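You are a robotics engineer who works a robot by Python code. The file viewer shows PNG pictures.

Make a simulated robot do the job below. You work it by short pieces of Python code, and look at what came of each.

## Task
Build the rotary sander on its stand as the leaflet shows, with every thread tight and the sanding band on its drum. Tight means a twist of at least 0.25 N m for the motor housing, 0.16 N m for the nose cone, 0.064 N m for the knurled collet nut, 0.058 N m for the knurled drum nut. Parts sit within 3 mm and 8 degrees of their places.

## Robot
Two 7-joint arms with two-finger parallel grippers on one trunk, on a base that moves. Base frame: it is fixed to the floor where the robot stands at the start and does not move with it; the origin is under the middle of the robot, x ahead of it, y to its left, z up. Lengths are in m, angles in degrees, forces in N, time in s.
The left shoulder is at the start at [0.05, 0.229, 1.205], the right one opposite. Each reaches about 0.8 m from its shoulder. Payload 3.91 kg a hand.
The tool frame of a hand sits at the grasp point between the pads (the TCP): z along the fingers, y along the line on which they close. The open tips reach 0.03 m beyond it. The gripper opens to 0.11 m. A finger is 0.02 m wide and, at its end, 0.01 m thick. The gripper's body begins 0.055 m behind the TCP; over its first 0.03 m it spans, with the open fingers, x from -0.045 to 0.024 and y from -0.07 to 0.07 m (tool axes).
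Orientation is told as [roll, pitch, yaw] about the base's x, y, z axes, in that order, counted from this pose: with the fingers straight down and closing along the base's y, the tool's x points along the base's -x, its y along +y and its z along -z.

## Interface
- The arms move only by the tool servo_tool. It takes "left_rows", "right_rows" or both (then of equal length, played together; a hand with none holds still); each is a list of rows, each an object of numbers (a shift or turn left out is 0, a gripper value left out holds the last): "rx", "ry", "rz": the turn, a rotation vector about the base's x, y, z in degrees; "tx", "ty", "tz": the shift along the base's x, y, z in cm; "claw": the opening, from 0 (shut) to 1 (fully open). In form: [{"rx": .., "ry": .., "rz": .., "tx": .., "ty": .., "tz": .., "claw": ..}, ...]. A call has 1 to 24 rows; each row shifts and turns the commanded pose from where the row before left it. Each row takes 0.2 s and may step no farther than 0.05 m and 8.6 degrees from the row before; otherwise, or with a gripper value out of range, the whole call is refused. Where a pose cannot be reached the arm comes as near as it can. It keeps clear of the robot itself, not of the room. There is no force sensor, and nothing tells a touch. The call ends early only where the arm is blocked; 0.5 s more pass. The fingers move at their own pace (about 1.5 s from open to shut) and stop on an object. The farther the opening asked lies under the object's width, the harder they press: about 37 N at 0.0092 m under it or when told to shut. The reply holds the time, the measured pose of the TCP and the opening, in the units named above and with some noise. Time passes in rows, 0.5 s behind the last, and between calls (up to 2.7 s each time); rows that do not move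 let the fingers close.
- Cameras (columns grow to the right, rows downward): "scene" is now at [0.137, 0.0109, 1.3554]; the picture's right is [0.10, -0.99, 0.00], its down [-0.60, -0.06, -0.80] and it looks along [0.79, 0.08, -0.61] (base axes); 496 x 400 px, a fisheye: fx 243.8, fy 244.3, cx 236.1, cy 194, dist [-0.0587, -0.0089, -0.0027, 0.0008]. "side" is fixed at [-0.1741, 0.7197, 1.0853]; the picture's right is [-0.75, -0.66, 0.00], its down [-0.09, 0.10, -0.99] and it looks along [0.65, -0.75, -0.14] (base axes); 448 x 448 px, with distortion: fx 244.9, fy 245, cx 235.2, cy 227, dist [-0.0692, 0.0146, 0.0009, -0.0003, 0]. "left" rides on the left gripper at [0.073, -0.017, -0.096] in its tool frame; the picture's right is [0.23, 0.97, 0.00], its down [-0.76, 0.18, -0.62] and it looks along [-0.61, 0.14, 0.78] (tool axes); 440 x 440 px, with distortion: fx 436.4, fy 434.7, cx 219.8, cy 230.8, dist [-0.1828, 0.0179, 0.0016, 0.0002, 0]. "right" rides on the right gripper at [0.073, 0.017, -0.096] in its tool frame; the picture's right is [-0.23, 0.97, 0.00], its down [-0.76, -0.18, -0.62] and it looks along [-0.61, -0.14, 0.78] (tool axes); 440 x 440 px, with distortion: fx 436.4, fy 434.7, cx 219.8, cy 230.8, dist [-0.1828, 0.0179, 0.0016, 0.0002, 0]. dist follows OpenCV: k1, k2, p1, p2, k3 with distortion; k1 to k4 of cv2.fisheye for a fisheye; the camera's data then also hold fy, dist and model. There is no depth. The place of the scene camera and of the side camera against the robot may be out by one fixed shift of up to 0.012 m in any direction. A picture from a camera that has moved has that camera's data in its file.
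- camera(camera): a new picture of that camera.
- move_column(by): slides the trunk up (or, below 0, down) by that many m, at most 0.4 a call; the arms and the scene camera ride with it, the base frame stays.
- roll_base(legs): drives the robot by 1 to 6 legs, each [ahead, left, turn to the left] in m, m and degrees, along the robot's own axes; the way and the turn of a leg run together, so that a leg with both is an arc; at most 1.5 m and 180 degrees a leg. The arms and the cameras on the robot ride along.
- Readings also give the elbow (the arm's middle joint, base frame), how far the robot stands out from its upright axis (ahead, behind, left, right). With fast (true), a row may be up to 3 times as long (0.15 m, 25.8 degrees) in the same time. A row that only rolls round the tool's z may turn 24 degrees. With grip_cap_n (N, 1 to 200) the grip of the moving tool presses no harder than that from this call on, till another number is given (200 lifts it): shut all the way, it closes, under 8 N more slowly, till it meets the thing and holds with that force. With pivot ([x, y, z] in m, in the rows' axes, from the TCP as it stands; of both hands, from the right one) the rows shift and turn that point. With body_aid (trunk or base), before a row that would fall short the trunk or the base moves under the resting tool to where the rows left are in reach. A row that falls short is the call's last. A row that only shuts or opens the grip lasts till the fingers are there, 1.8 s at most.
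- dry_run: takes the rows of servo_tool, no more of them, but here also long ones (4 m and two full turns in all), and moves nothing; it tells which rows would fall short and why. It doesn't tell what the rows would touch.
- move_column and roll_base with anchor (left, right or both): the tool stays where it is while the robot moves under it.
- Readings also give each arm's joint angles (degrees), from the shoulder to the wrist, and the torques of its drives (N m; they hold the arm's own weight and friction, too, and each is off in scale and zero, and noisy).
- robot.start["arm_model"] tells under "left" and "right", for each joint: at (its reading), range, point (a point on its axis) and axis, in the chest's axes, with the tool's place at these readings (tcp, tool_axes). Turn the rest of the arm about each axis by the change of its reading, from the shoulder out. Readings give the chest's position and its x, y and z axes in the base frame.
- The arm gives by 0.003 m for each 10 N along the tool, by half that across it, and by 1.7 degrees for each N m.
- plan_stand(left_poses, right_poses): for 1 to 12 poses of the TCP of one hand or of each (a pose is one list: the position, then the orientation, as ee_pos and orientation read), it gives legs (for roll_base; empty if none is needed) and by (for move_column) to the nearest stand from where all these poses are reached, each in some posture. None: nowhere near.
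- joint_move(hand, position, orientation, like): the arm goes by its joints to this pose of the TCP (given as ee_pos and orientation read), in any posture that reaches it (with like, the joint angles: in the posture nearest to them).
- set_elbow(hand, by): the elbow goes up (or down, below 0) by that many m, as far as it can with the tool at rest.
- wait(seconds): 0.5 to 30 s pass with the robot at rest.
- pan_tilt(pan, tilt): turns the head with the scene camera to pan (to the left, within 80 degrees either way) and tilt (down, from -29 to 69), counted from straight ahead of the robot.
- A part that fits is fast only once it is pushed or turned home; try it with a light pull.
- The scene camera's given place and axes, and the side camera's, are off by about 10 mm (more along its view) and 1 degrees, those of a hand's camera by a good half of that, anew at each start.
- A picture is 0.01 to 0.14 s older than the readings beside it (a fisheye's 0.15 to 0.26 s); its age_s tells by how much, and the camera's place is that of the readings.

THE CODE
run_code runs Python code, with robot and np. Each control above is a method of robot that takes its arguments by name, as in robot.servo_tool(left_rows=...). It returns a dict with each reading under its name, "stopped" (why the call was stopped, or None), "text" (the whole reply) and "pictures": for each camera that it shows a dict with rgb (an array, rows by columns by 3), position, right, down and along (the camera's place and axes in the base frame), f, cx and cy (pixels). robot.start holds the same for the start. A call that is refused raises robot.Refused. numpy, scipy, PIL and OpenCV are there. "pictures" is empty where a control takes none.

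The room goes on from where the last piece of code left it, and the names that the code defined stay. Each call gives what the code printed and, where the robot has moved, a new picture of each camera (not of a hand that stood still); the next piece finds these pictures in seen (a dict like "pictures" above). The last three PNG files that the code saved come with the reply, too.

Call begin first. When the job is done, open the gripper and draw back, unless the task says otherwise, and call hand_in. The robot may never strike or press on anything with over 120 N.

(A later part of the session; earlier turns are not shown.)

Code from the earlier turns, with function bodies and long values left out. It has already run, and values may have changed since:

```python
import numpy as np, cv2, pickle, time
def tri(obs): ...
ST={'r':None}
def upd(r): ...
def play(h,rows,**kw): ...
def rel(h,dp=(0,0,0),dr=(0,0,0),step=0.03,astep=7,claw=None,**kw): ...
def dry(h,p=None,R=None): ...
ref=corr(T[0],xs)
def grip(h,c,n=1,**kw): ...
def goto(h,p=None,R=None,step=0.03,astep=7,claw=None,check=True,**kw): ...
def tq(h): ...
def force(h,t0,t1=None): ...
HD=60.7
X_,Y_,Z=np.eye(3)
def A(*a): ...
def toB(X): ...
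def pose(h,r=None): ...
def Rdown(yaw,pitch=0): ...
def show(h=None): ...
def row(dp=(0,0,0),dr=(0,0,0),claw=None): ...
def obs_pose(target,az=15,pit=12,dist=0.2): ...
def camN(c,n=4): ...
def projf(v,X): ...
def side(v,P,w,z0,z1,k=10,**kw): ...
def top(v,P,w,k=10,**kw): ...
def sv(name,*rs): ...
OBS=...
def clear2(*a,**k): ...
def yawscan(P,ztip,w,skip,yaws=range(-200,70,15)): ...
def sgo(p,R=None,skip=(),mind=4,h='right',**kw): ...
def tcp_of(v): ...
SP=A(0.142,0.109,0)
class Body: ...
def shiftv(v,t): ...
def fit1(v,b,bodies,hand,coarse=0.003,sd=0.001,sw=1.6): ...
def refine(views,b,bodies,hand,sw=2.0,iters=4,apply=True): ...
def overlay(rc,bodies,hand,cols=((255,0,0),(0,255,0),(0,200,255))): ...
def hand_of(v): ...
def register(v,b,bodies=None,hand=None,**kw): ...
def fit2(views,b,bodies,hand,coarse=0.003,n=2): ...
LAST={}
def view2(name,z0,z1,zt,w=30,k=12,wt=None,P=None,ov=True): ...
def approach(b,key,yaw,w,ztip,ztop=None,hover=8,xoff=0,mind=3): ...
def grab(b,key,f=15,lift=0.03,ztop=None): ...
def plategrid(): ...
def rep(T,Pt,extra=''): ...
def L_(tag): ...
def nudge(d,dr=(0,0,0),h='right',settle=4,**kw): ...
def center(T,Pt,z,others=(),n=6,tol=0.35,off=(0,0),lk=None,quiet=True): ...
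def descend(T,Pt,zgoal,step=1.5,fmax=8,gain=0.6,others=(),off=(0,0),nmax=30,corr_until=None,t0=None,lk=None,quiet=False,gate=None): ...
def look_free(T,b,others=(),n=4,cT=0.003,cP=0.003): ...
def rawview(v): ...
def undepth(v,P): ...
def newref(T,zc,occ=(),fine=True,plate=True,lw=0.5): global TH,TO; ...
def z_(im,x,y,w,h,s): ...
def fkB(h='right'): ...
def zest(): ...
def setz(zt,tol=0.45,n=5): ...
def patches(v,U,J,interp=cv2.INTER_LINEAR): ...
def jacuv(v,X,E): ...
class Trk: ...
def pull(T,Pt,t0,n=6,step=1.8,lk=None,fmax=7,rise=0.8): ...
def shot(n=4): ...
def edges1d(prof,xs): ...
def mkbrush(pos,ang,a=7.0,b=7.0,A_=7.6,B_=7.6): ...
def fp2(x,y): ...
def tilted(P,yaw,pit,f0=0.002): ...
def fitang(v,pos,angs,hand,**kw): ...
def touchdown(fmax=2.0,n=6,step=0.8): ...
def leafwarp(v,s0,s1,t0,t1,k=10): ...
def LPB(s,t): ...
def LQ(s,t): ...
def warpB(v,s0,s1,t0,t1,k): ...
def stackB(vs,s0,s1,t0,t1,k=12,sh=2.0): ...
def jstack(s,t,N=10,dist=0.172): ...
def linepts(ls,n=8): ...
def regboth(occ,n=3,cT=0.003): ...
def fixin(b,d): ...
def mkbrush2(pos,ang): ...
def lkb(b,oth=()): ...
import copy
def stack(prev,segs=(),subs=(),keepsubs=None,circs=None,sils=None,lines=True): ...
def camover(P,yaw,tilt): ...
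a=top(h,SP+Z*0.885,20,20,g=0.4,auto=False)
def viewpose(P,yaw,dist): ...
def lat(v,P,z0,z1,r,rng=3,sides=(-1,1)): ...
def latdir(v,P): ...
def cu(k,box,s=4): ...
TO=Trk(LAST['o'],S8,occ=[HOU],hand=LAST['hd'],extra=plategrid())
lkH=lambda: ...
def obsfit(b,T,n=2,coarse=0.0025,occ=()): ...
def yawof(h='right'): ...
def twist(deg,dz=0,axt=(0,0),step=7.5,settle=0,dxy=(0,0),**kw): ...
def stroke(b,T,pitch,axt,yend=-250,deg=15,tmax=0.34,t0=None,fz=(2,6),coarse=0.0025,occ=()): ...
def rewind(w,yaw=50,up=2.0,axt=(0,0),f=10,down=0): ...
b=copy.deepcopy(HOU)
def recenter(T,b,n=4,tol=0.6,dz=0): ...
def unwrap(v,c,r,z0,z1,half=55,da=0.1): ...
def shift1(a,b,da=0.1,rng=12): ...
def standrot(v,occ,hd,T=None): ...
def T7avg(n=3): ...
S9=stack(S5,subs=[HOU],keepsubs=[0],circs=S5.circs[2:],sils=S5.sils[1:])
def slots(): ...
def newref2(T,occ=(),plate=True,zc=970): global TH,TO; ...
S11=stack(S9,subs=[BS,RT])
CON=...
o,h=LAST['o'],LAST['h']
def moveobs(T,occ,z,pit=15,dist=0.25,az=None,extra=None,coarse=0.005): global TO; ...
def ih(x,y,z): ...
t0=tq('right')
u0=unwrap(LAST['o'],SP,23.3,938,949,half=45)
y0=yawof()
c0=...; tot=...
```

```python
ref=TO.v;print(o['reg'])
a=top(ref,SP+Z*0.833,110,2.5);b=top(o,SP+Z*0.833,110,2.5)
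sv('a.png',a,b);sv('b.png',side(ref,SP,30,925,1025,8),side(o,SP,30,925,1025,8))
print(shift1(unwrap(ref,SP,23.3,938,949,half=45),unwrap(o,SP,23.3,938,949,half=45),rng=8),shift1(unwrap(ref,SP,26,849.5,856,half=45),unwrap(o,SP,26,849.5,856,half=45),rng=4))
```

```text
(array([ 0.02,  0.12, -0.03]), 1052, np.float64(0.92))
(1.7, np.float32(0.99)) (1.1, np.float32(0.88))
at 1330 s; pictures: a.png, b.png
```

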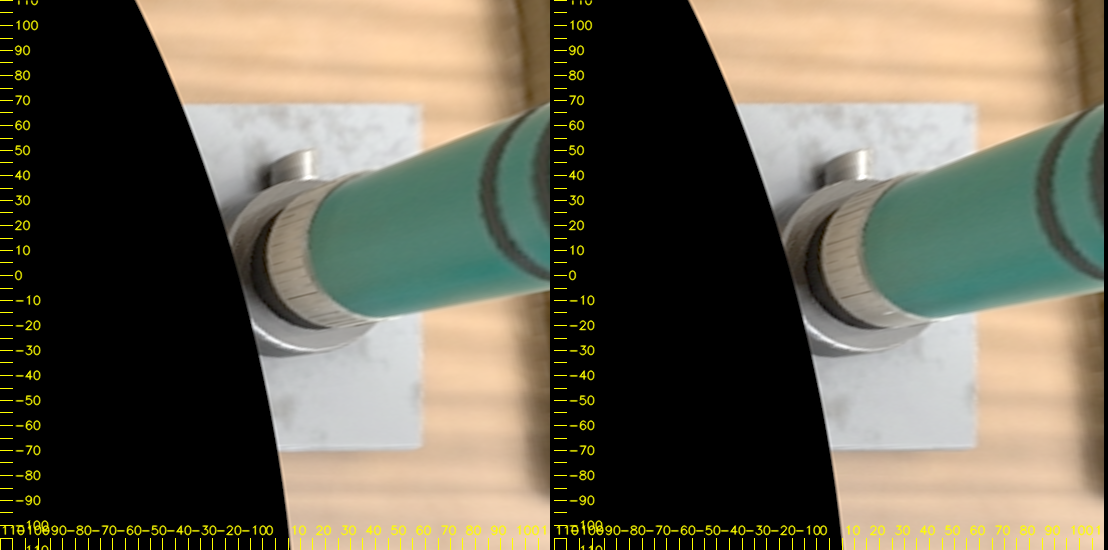

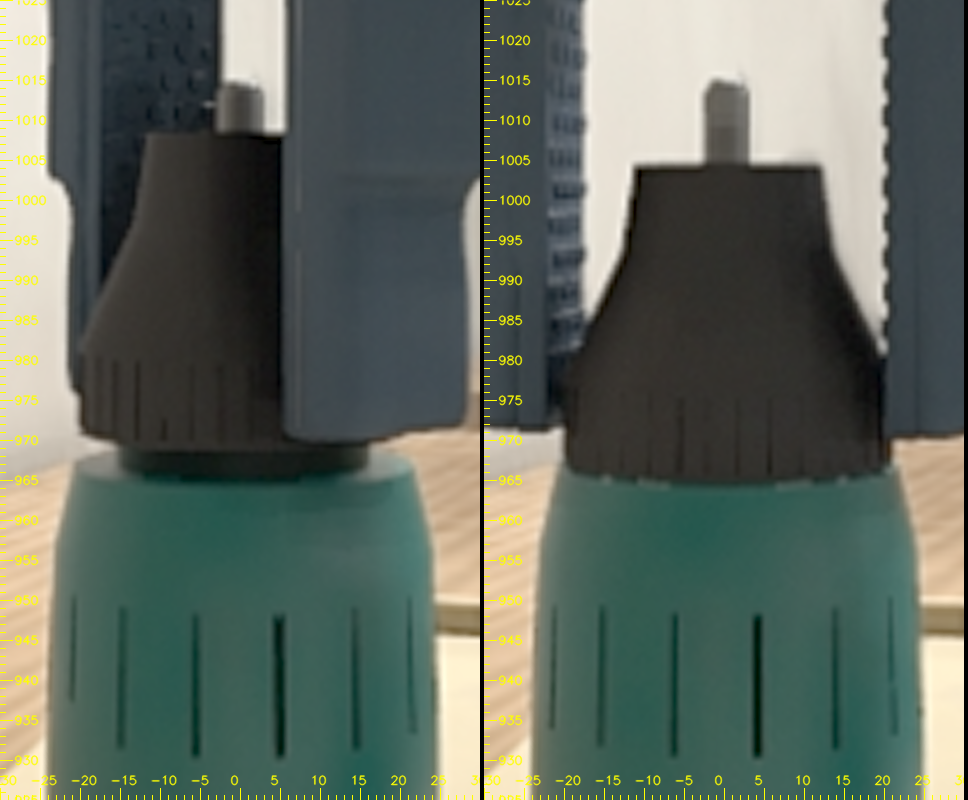

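```python
nudge(-Z*0.0012,settle=1,grip_cap_n=24)
obsfit(CON,S11,n=6,coarse=0.001);c0=unwrap(LAST['o'],SP,20.4,969.5,976,half=45)
for i in range(16):
    twist(3,0,axt=(-0.3,0));T7=tq('right')[6];z,l,q,rg=obsfit(CON,S11,n=6,coarse=0.001);s=shift1(u0,unwrap(LAST['o'],SP,23.3,938,949,half=45),rng=10)
    c1=unwrap(LAST['o'],SP,20.4,969.5,976,half=45);sc=shift1(c0,c1,rng=4.5);c0=c1;tot+=sc[0]
    print(f'hand {y0-yawof():.1f} cone {tot:.1f} ({sc[1]:.2f}) housing {s[0]} z={z:.2f} T7={T7:.2f} F={np.round(-force("right",t0)[:3],1)}')
    if T7>0.46 or abs(s[0])>7: break
```

```text
hand 16.3 cone 11.0 (0.97) housing 1.8 z=1004.22 T7=0.41 F=[0.6 1.3 2.4]
hand 19.4 cone 14.5 (0.50) housing 2.4 z=1004.33 T7=0.43 F=[-1.   3.9  1.3]
hand 22.4 cone 17.4 (0.59) housing 4.2 z=1004.20 T7=0.46 F=[-2.2  2.9  2.2]
hand 25.3 cone 19.6 (0.50) housing 6.3 z=1004.14 T7=0.45 F=[-2.7  3.1  2.5]
hand 28.2 cone 22.4 (0.73) housing 7.9 z=1004.17 T7=0.48 F=[-2.7  3.1  2.5]
at 1333 s; pictures: scene, right, side
```

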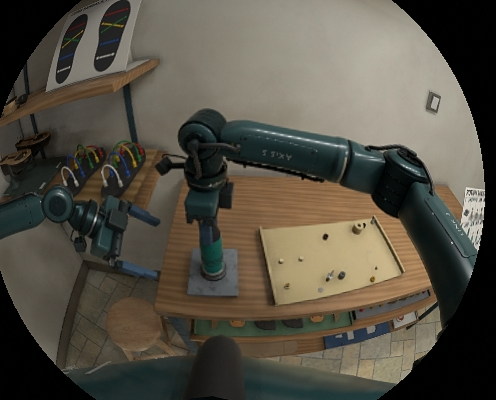

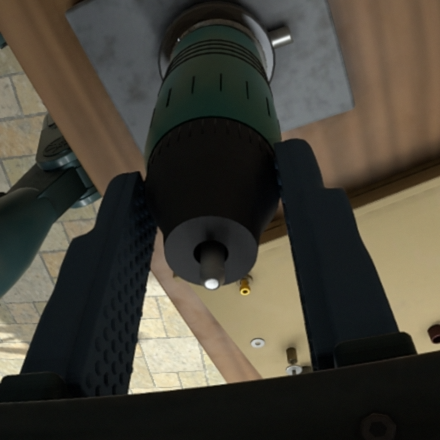

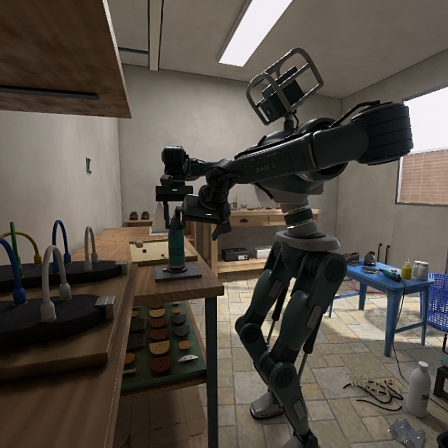

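```python
o=LAST['o']
a=top(ref,SP+Z*0.833,90,3);b=top(o,SP+Z*0.833,90,3)
sv('a.png',a,b);sv('b.png',side(ref,SP,40,830,1025,5),side(o,SP,40,830,1025,5))
print(o['reg'],shift1(unwrap(ref,SP,23.3,938,949,half=45),unwrap(o,SP,23.3,938,949,half=45),rng=12),shift1(unwrap(ref,SP,26,849.5,856,half=45),unwrap(o,SP,26,849.5,856,half=45),rng=10))
```

```text
(array([ 0.06, -0.02, -0.02]), 1046, np.float64(0.92)) (8.0, np.float32(0.99)) (2.3, np.float32(0.88))
at 1333 s; pictures: a.png, b.png
```

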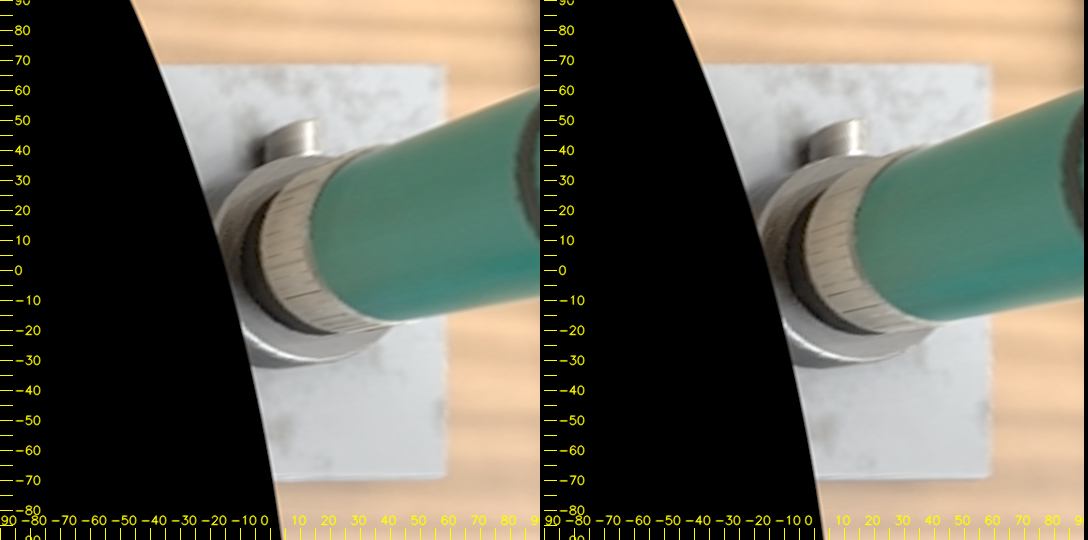

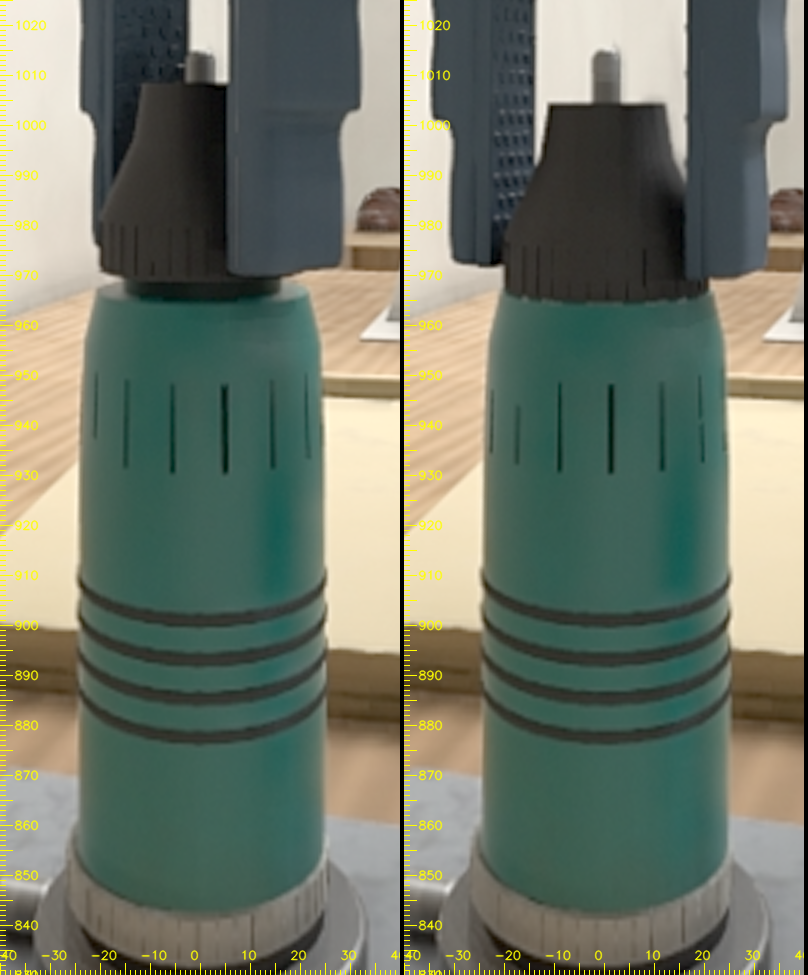

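```python
nudge(Z*0.001,settle=1);grip('right',62/110)
obsfit(CON,S11,n=6,coarse=0.001);print('housing',shift1(u0,unwrap(LAST['o'],SP,23.3,938,949,half=45),rng=12),CON.pos)
d=yawof()-50;play('right',[row(dr=-Z*d/7)]*7);nudge((0,0,0))
CON.inhand=ih(-0.3,0.1,-4.2);recenter(S11,CON)
rel('right',-Z*0.029,step=0.006);nudge((0,0,0))
h=camN('right',3);b=copy.deepcopy(CON);h=shiftv(h,(h['tcp'][0]-tcp_of(h)[0])/2+LAST['hb']);t,rms,q,H=fit1(h,b,[b],hand_of(h),coarse=0.003,sd=0.0003);p,R=tcp_of(h);print(np.round(R.T@(b.pos+t-p)*1000,2),q)
show('right');obsfit(CON,S11,n=4,coarse=0.001);sv('a.png',side(LAST['o'],SP,45,900,1030,6))
```

```text
housing (8.4, np.float32(0.99)) [0.1421 0.1086 1.0043]
recenter [ 0.5   0.75 -1.9 ] [0.48, 0.59] 0.06 0.5 1004.23
recenter [-0.53 -0.14  0.22] [0.48, 0.59] 0.06 0.49 1004.16
[ -0.26   0.9  -33.65] 0.46943119696483393
right [140.4 111.6 970.1] [-0.1 -0.1 50.3] w 0.0615 q [  84    7  -91   83  -96   87 -154] el [0.43 0.02 1.18]
at 1342 s; pictures: scene, right, side, a.png
```

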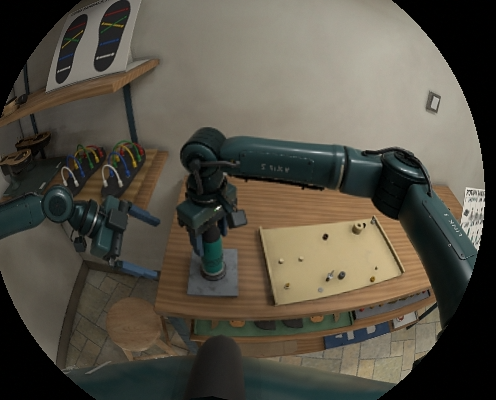

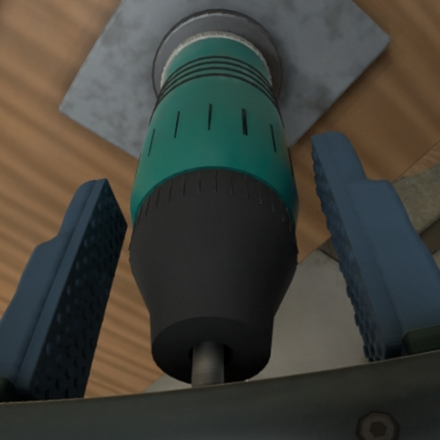

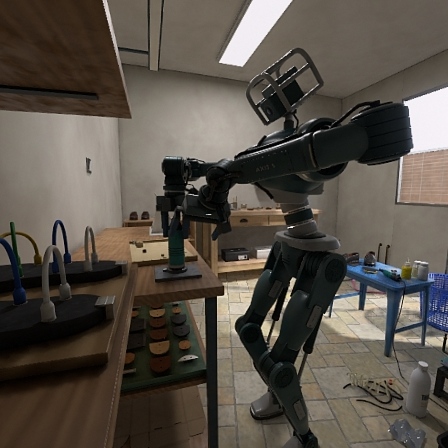

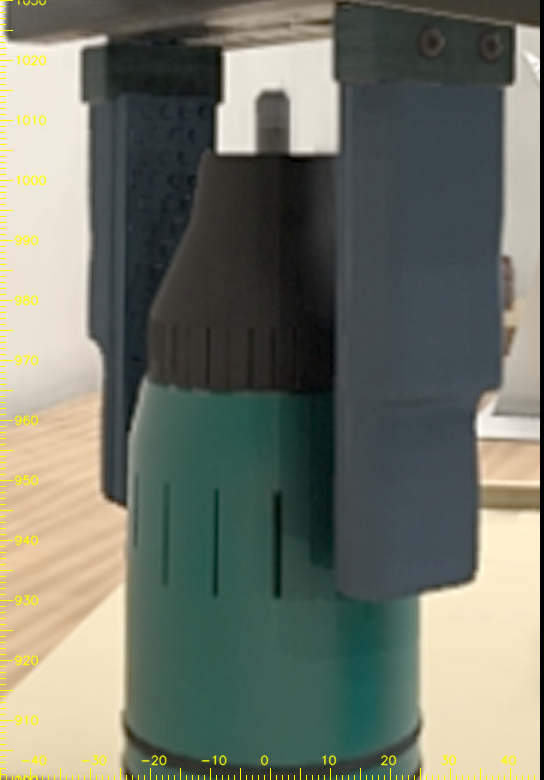

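```python
R=pose('right')[1];nudge(R@A(0,0.8,0)/1000)
play('right',[row(dr=-Z*19)]*6);nudge((0,0,0))
t0=tq('right');grip('right',0.0,grip_cap_n=24);print(ST['r']['right_gripper_width'],np.round(-force('right',t0),1))
nudge(-Z*0.0012,settle=1)
obsfit(CON,S11,n=4,coarse=0.001);u1=unwrap(LAST['o'],SP,23.3,938,949,half=45);y0=yawof();tot=0;print(shift1(u0,u1,rng=12))
pl0=LAST['o']
def plateshift(v0,v1):
    out=[]
    for c in(A(58,68,833),A(58,-68,833),A(0,45,838)):
        P=SP+c/1000;a=top(v0,P,14,4,grid=0).raw.mean(2).astype(np.float32);b=top(v1,P,14,4,grid=0).raw.mean(2).astype(np.float32)
        s,q=cv2.phaseCorrelate(a,b,cv2.createHanningWindow(a.shape,cv2.CV_32F));out.append(np.round(np.array(s)/4*[1,-1],1).tolist())
    return out
for i in range(14):
    twist(2,0,axt=(-0.2,0));T7=tq('right')[6];z,l,q,rg=obsfit(CON,S11,n=3,coarse=0.001);u2=unwrap(LAST['o'],SP,23.3,938,949,half=45);s=shift1(u1,u2,rng=5);u1=u2;tot+=s[0]
    ps=plateshift(pl0,LAST['o'])
    print(f'hand {y0-yawof():.1f} housing {tot:.1f} ({s[1]:.2f}) plate {ps} T7={T7:.2f} F={np.round(-force("right",t0)[:3],1)}')
    if T7>0.64 or abs(ps[0][1])>2: break
```

```text
0.0455 [-0.1  0.2 -0.1 -0.  -0.   0. ]
(8.4, np.float32(0.99))
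hand 1.0 housing 0.2 (1.00) plate [[-0.0, -0.1], [-0.1, 0.0], [-0.0, -0.0]] T7=0.79 F=[1.4 1.1 4.5]
at 1347 s; pictures: scene, right, side
```

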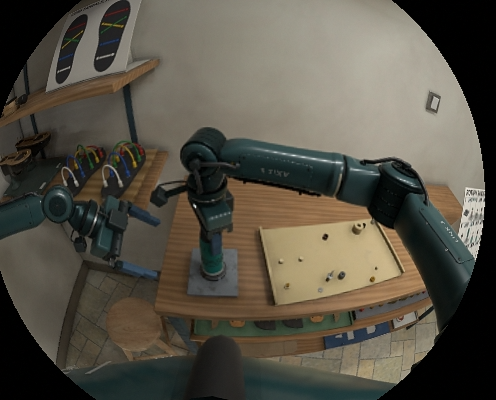

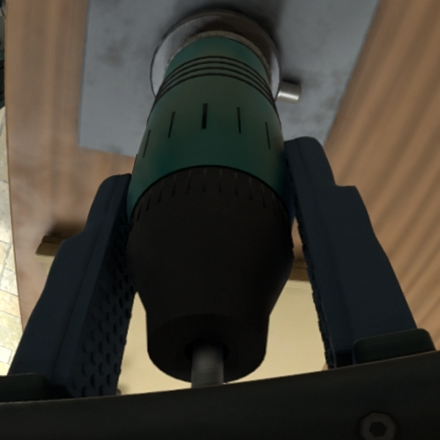

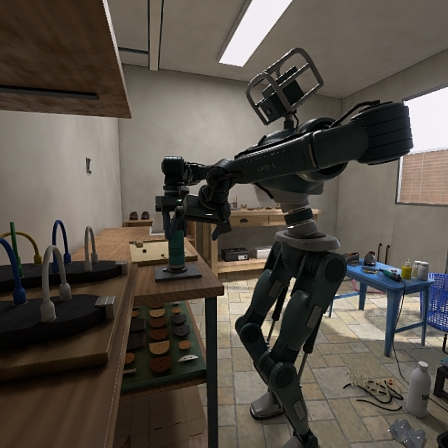

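```python
twist(-0.8,-1.0);grip('right',62/110)
rel('right',Z*0.03,step=0.008);rel('right',Z*0.06,step=0.015)
d=yawof()-50;play('right',[row(dr=-Z*d/7)]*7);goto('right',A(SP[0],SP[1],1.065),Rdown(50),claw=0.3);nudge((0,0,0));show('right')
CON.inhand=None;CON.pos=SP+A(0.1,-0.3,1004.2)/1000
RT=Body('rt',[(0,3.25,-11,0)],[(2.6,-0.6)],[(2.85,-10,-1.5)],pos=SP+A(0.15,-0.15,1015)/1000)
HB=S9.subs[1][1];HB.circs=HB.circs[3:];HB.sils=HB.sils[:2]
S12=stack(S9,subs=[CON,RT])
moveobs(S12,[],1010,pit=12,dist=0.2)
h=camN('right',6);h=shiftv(h,(h['tcp'][0]-tcp_of(h)[0])/2+LAST['hb']);h=register(h,S12,[S12],hand_of(h),coarse=0.004);print(h['reg'])
LAST.update(h=h,hd=hand_of(h),bodies=[S12]);o=LAST['o']
print('o',lat(o,SP,1006,1013,2.85),'h',lat(h,SP,1008,1012,2.85))
view2('a.png',950,1030,1004.2,w=28,k=10,wt=24)
```

```text
right [ 142.1  109.  1065.1] [ 0.   0.  49.8] w 0.0327 q [  90    7  -82   84  -90   98 -153] el [0.43 0.02 1.21]
(array([-0.95,  1.6 , -0.61]), 0.26, 0.56)
728
(array([ 0.25, -0.16, -0.18]), 0.33, 0.34)
o (0.1, 2.85) h (0.5, 3.15)
at 1358 s; pictures: scene, right, left, side, a.png
```

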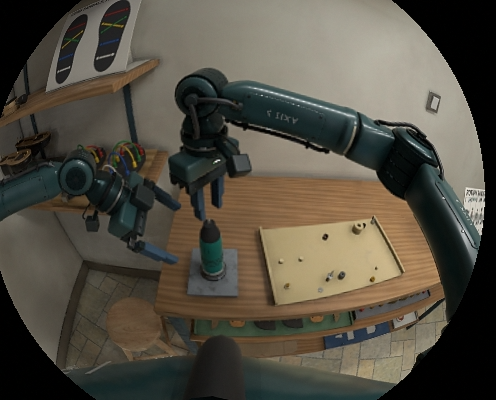

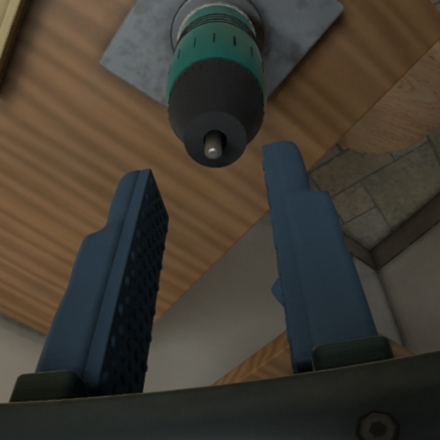

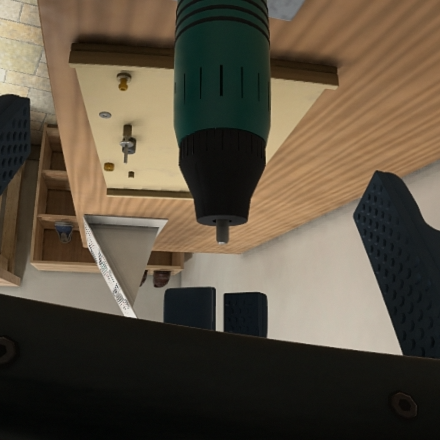

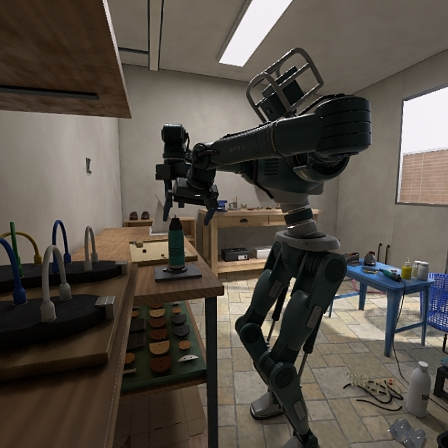

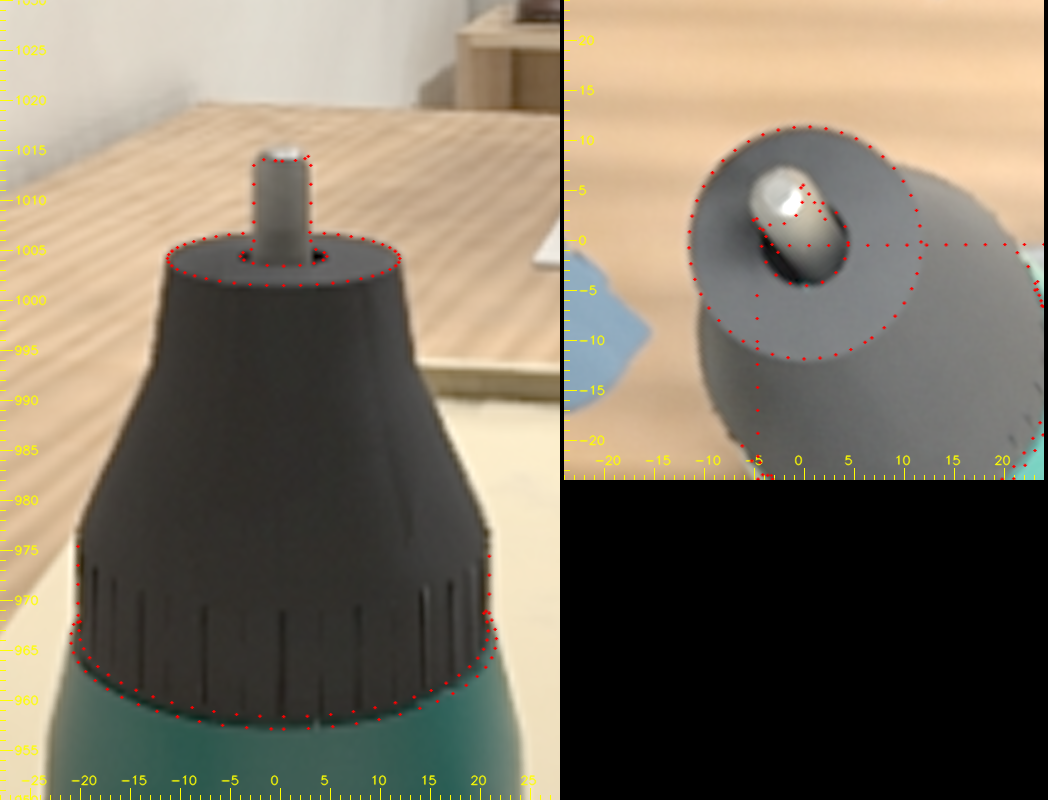

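```python
newref2(S12,zc=1000)
NP_=A(0.6497,0.2689,0.8515)
yawscan(NP_,0.8305,0.026,['spindle'])
for yaw in(-10,-30,-60,-90,-120):
    for z in(0.861,0.93): print(yaw,z,dry('right',A(NP_[0],NP_[1],z),Rdown(yaw))[:200])
```

```text
1106 728 [ 0.0013 -0.0011 -0.0008]
[(-200, 0.0, 'rim'), (-185, 0.0, 'rim'), (-170, 0.0, 'rim'), (-155, 0.0, 'rim'), (-140, 0.0, 'rim'), (-125, 0.0, 'rim'), (-110, 3.7, 'rim'), (-95, 8.7, 'rim'), (-80, 10.3, 'rim'), (-65, 4.9, 'rim'), (-50, 0.7, 'rim'), (-35, 0.0, 'rim'), (-20, 0.0, 'rim'), (-5, 0.0, 'rim'), (10, 0.0, 'rim'), (25, 0.0, 'rim'), (40, 0.0, 'rim'), (55, 0.0, 'rim')]
-10 0.861 right hand would fall short: row 18, 19 (row 18: joint 7 at its end (1 is at the shoulder); short by 0.031 m and 3.0 degrees; the last pose is in reach with the trunk moved by -0.1 m; with body_aid th
-10 0.93 right hand would fall short: row 18, 19 (row 18: joint 7 at its end (1 is at the shoulder); short by 0.015 m and 1.0 degrees; the last pose is in reach with the trunk moved by -0.05 m; with body_aid t
-30 0.861 right hand would fall short: row 19 (row 19: the arm is stretched; short by 0.019 m and 2.0 degrees; the last pose is in reach with the trunk moved by -0.1 m; with body_aid the robot looks for a place
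-30 0.93 every row is in reach
-60 0.861 right hand would fall short: row 19 (row 19: the arm is stretched; short by 0.02 m and 4.0 degrees; the last pose is in reach with the trunk moved by -0.1 m; with body_aid the robot looks for a place 
-60 0.93 every row is in reach
-90 0.861 right hand would fall short: row 20 (row 20: joint 4 at its end (1 is at the shoulder); short by 0.021 m and 5.0 degrees; the last pose is in reach with the trunk moved by -0.1 m; with body_aid the ro
-90 0.93 every row is in reach
-120 0.861 right hand would fall short: row 24 (row 24: the arm is stretched; short by 0.024 m and 7.0 degrees; the last pose is in reach with the trunk moved by -0.1 m; with body_aid the robot looks for a place
-120 0.93 right hand would fall short: row 24 (row 24: the arm is stretched; short by 0.003 m and 1.0 degrees; the last pose is in reach with the trunk moved by -0.05 m; with body_aid the robot looks for a plac
at 1358 s; pictures: scene, side
```

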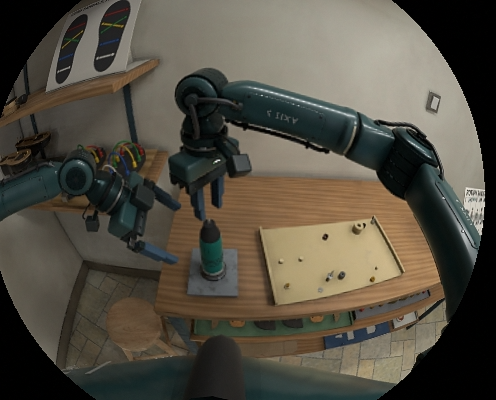

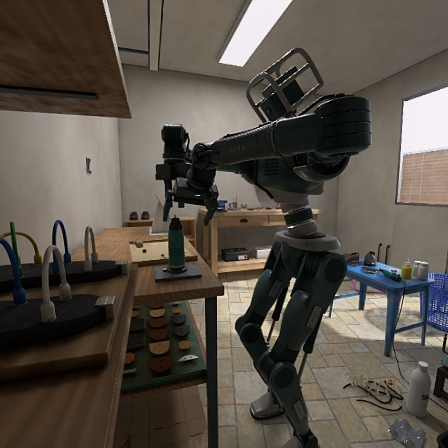

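```python
for yaw in(0,-45,-80): print('drum',yaw,dry('right',A(0.6048,0.2502,0.86),Rdown(yaw))[:120])
goto('right',A(0.33,0.15,1.05),Rdown(0),step=0.03)
p,R=obs_pose(SP+Z*1.01,pit=12,dist=0.25);goto('left',p,R,step=0.015)
x,y,hh_=ST['r']['robot x, y, heading'];print(toB([x,y,0]),hh_-HD);show()
BASE0=(toB([x,y,0])[:2].copy(),hh_)
r=upd(robot.roll_base(legs=[[0,-0.14,0]],anchor='left'));x,y,hh_=r['robot x, y, heading'];print(toB([x,y,0]),hh_-HD);show()
for yaw in(-10,-45,-80): print(yaw,dry('right',A(NP_[0],NP_[1],0.86),Rdown(yaw))[:120])
```

```text
drum 0 right hand would fall short: row 17, 18 (row 17: joint 7 at its end (1 is at the shoulder); short by 0.015 m and 1.0 deg
drum -45 every row is in reach
drum -80 every row is in reach
[ 0.1824 -0.3346  0.    ] -0.4000000000000057
left [  15.6   68.4 1034.9] [ 10.7 -37.9 -92.1] w 0.1093 q [ 83  69 -88 123 102 -52 -40] el [-0.33 -0.16  1.19]
right [ 330.3  149.7 1049.2] [ 0.1 -0.4  0.3] w 0.0327 q [  87   36  -81   94  -92   98 -122] el [ 0.57 -0.02  1.2 ]
[ 0.322  -0.3376  0.    ] -0.20000000000000284
left [  17.6   67.7 1033.7] [ 10.8 -38.  -92.1] w 0.1093 q [ 79  85 -83 111 120 -62 -71] el [-0.21 -0.24  1.2 ]
right [ 473.3  149.3 1049.8] [ 0.1 -0.4  0.3] w 0.0327 q [  87   36  -81   94  -92   98 -122] el [ 0.72 -0.02  1.2 ]
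-10 every row is in reach
-45 every row is in reach
-80 every row is in reach
at 1364 s; pictures: scene, right, left, side
```

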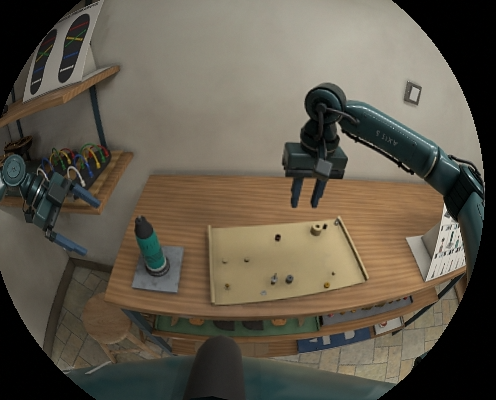

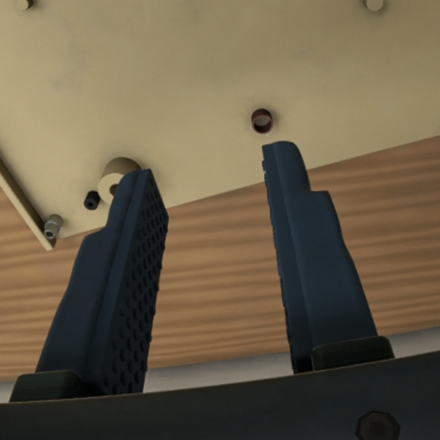

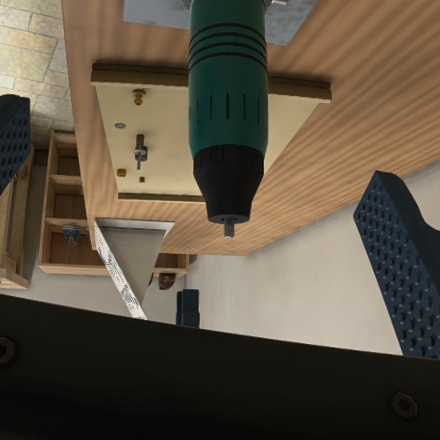

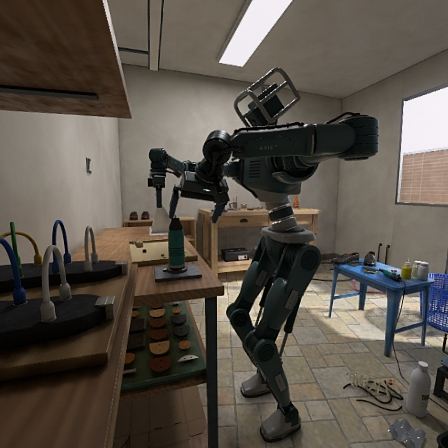

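```python
NV=[]
for yaw in(0,-85):
    p,R=viewpose(NP_-Z*0.008,yaw,0.18);print(p)
    sgo(p,R,step=0.03);nudge((0,0,0));NV.append(camN('right',5))
sv('a.png',*[side(v,NP_,16,815,865,14) for v in NV]);sv('b.png',*[top(v,A(NP_[0],NP_[1],0.838),40,6) for v in NV])
```

```text
[0.6454 0.2402 0.9086]
[0.6207 0.2707 0.9086]
at 1372 s; pictures: scene, right, side, a.png, b.png
```

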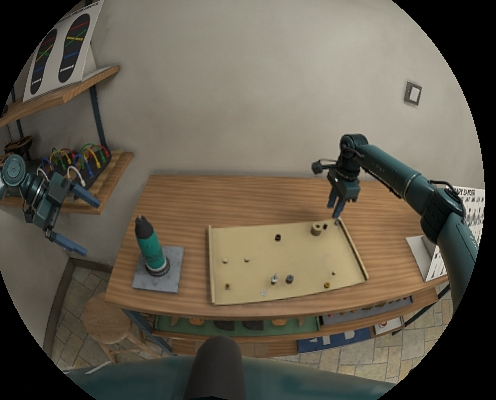

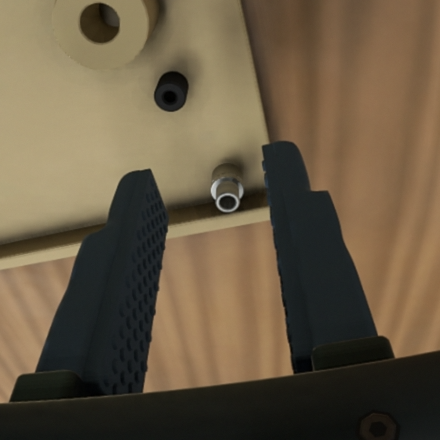

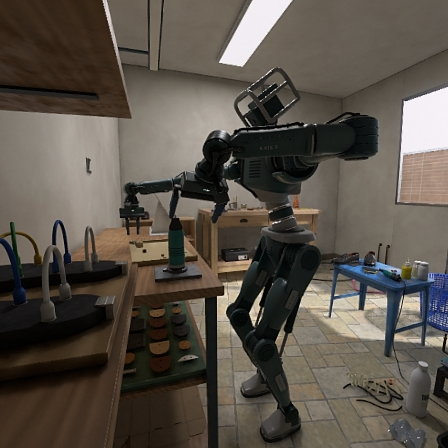

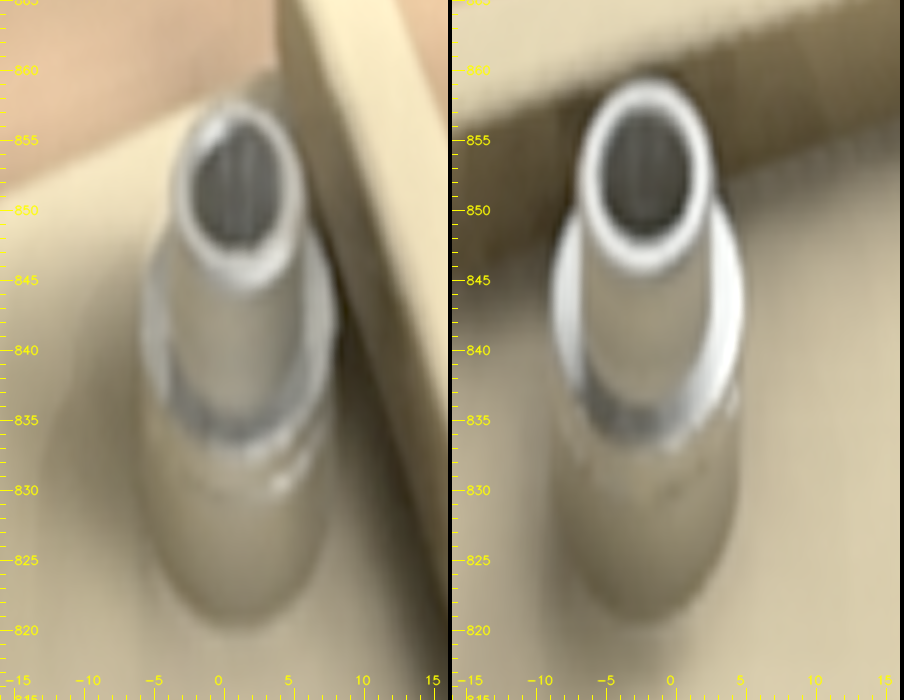

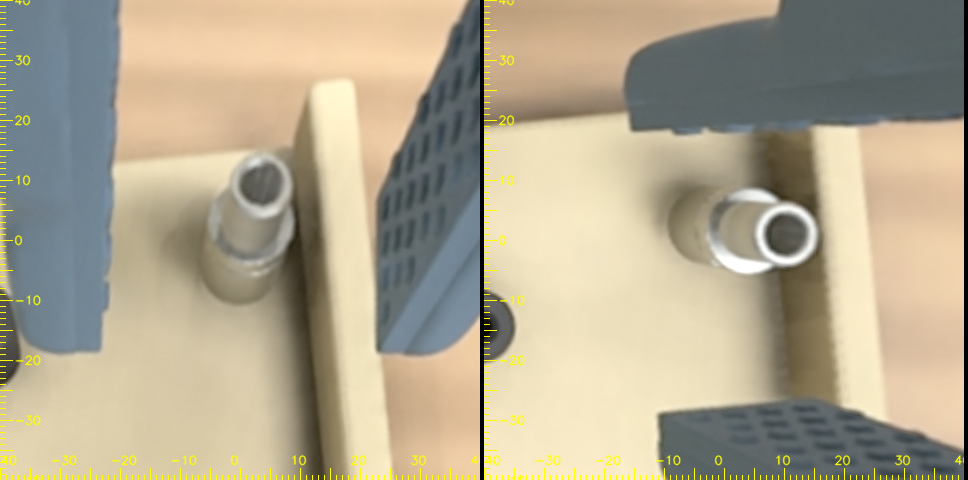

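```python
X,res=tri([(v,projf(v,side(v,NP_,16,815,865,14).p2X(x,y))) for v,(x,y) in zip(NV,[(237,186),(644-452,174)])]);print(X,res)
SPN=Body('spn',[(3.5,4.8,-9,0),(0,6.9,-22.8,-9)],[(3.55,0),(4.7,-0.3),(6.85,-9.2),(6.9,-22.6)],[(4.8,-8.5,-1),(6.9,-22,-10)],pos=X)
fit2(NV,SPN,[SPN],None,coarse=0.001);print(SPN.pos,SPN.res,SPN.q)
refine(NV,SPN,[SPN],None)
sv('a.png',*[overlay(side(v,SPN.pos,16,815,865,12),[SPN],None) for v in NV])
rc=top(NV[1],A(NP_[0],NP_[1],0.838),40,6);a=rc.p2X(814-484,125);b=rc.p2X(843-484,420);print('rim inner top edge',a,b,np.degrees(np.arctan2(*(a-b)[[1,0]])))
e=(a-b)/np.linalg.norm(a-b);print('dist',np.cross(e,(SPN.pos-a)*[1,1,0])[2]*1000)
OBS['spindle']=[(SPN.pos[0],SPN.pos[1],0.007,0.852)]
print(clear2(A(SPN.pos[0],SPN.pos[1],0.863),Rdown(-84),0.024,['spindle']))
```

```text
[0.6515 0.2707 0.8495] [[-0.9, 1.1], [-0.8, -1.2]]
[0.6515 0.2705 0.85  ] 0.56 [0.37, 0.51]
spn circs [[3.43, 0.54], [4.58, 0.62], [6.75, -8.72], [6.47, -22.47]] sils [[4.52, -8.5, -1.0], [6.59, -22.0, -10.0]] q [np.float64(0.46), np.float64(0.46), np.float64(0.48), np.float64(0.0), np.float64(0.0), np.float64(0.0)]
rim inner top edge [0.6647 0.2881 0.838 ] [0.6695 0.2389 0.838 ] 95.61442709904561
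dist 14.828773861519165
(10.0, 'rim')
at 1372 s; pictures: a.png
```

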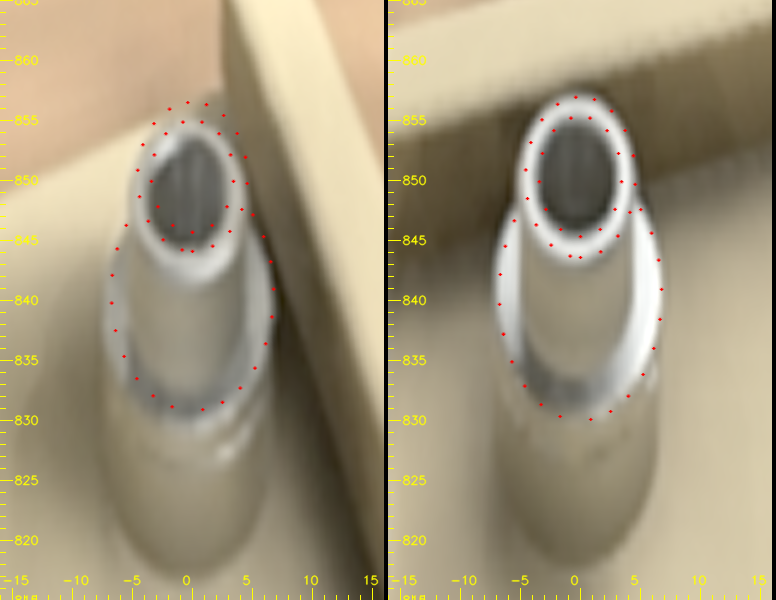

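```python
SPN.circs=np.array([(3.45,0),(4.65,-0.1),(6.8,-9.2)]);SPN.sils=np.array([(4.75,-8.5,-1),(6.9,-21,-10)]);SPN.pos[2]=0.8508
h=approach(SPN,'spindle',-84.4,24,833.5,hover=8,xoff=-1.2);print(zest())
sv('a.png',overlay(top(h,A(*SPN.pos[:2],0.838),30,9),[SPN],hand_of(h)))
```

```text
hover [ -1.1   2.3 -38.9] 0.51
low [-1.6  1.8 -2. ] 0.43
low [ 1.6 -0.4 -0.2] 0.46
low [-0.6 -0.1  0.3] 0.44
862.9773913185653
at 1376 s; pictures: scene, right, side, a.png
```

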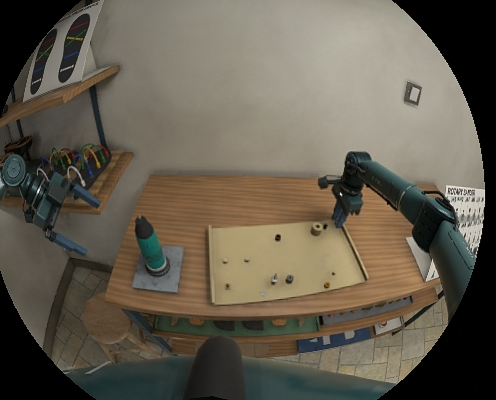

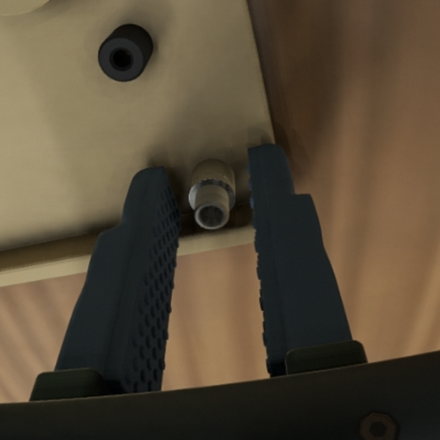

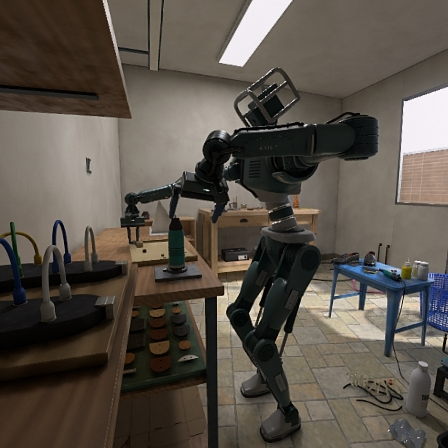

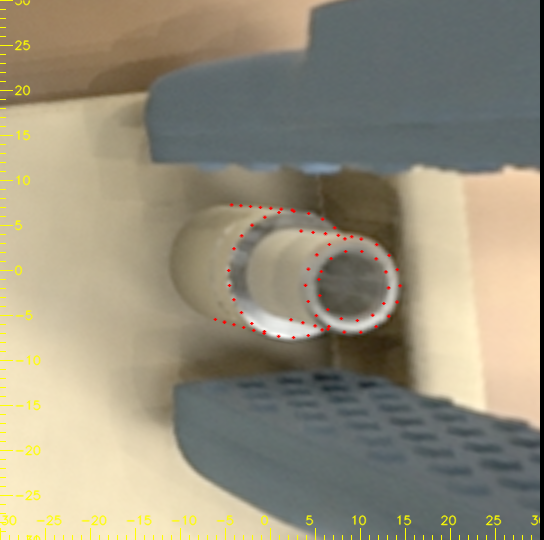

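```python
grab(SPN,'spindle',f=25,lift=0.05)
goto('right',A(0.50,0.16,1.06),Rdown(0),step=0.03)
r=upd(robot.roll_base(legs=[[0.002,0.14,0]],anchor='left'));x,y,hh_=r['robot x, y, heading'];print(toB([x,y,0]),hh_-HD);show()
```

```text
width 0.0133
in tool [-0.9   0.22 12.64] 0.46
width 0.0132
[ 0.1806 -0.3328  0.    ] -0.30000000000000426
left [  15.5   69.5 1034.8] [ 10.8 -37.8 -92.3] w 0.1093 q [ 82  69 -86 123 102 -53 -40] el [-0.33 -0.15  1.19]
right [ 357.3  163.1 1060.9] [ 0.1 -0.2  0. ] w 0.0132 q [  88   38  -79   91  -91  100 -127] el [ 0.58 -0.03  1.2 ]
at 1386 s; pictures: scene, right, side, pk.png
```

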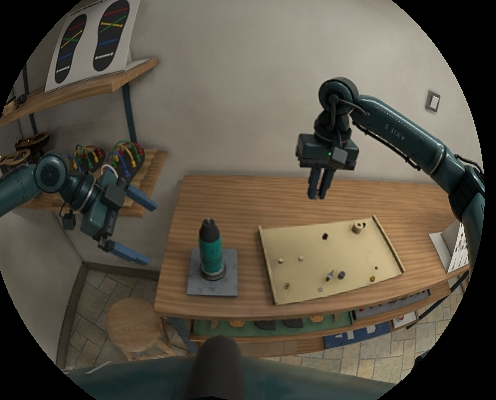

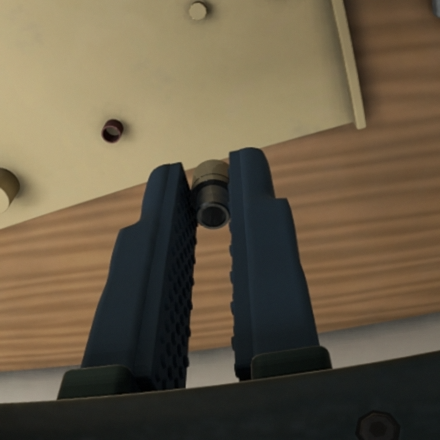

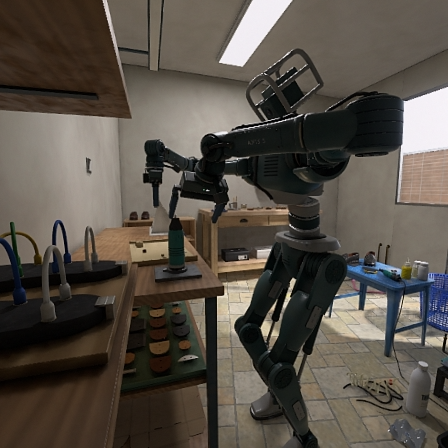

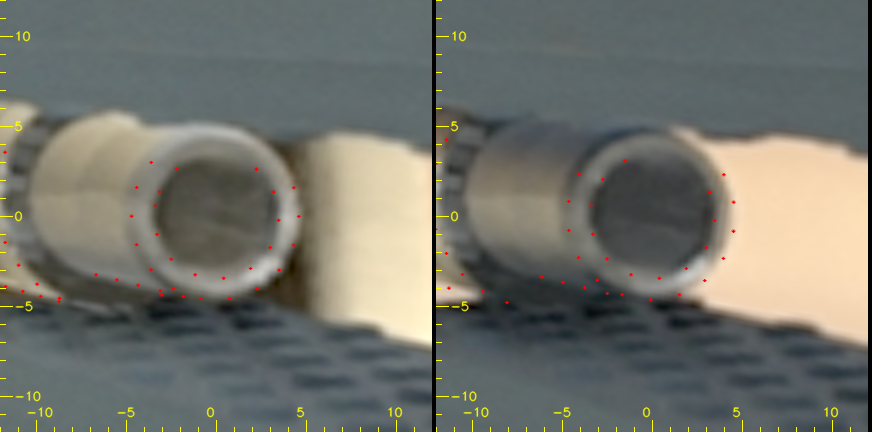

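```python
moveobs(S12,[],1015,pit=8,dist=0.2,coarse=0.007)
goto('right',A(0.22,0.125,1.07),Rdown(35),step=0.03)
goto('right',A(SP[0],SP[1],1.07),Rdown(50),step=0.02)
nudge(-Z*0.007)
SPN.segs=[(3.5,4.75,-9.2,0),(0,6.85,-22.2,-9.2)];SPN.circs=np.array([(3.45,0),(4.65,-0.1),(6.8,-9.2),(6.85,-22.1)]);SPN.sils=np.array([(4.75,-8.5,-1),(6.85,-21.7,-10)])
o,h=regboth([SPN],n=4,cT=0.007);print((SPN.pos-SP)*1000,h['reg'],o['reg']);LAST['bodies']=[S12,SPN]
view2('a.png',998,1055,SPN.pos[2]*1000-8,w=20,k=14,wt=18)
```

```text
(array([-0.7 ,  3.05,  0.34]), 0.27, 0.53)
500
[   1.5623   -0.6099 1046.5119] (array([-0.07,  0.44,  0.25]), 1031, np.float64(0.89)) (array([ 0.05,  0.01, -0.01]), 500, np.float64(0.98))
at 1393 s; pictures: scene, right, left, side, a.png
```

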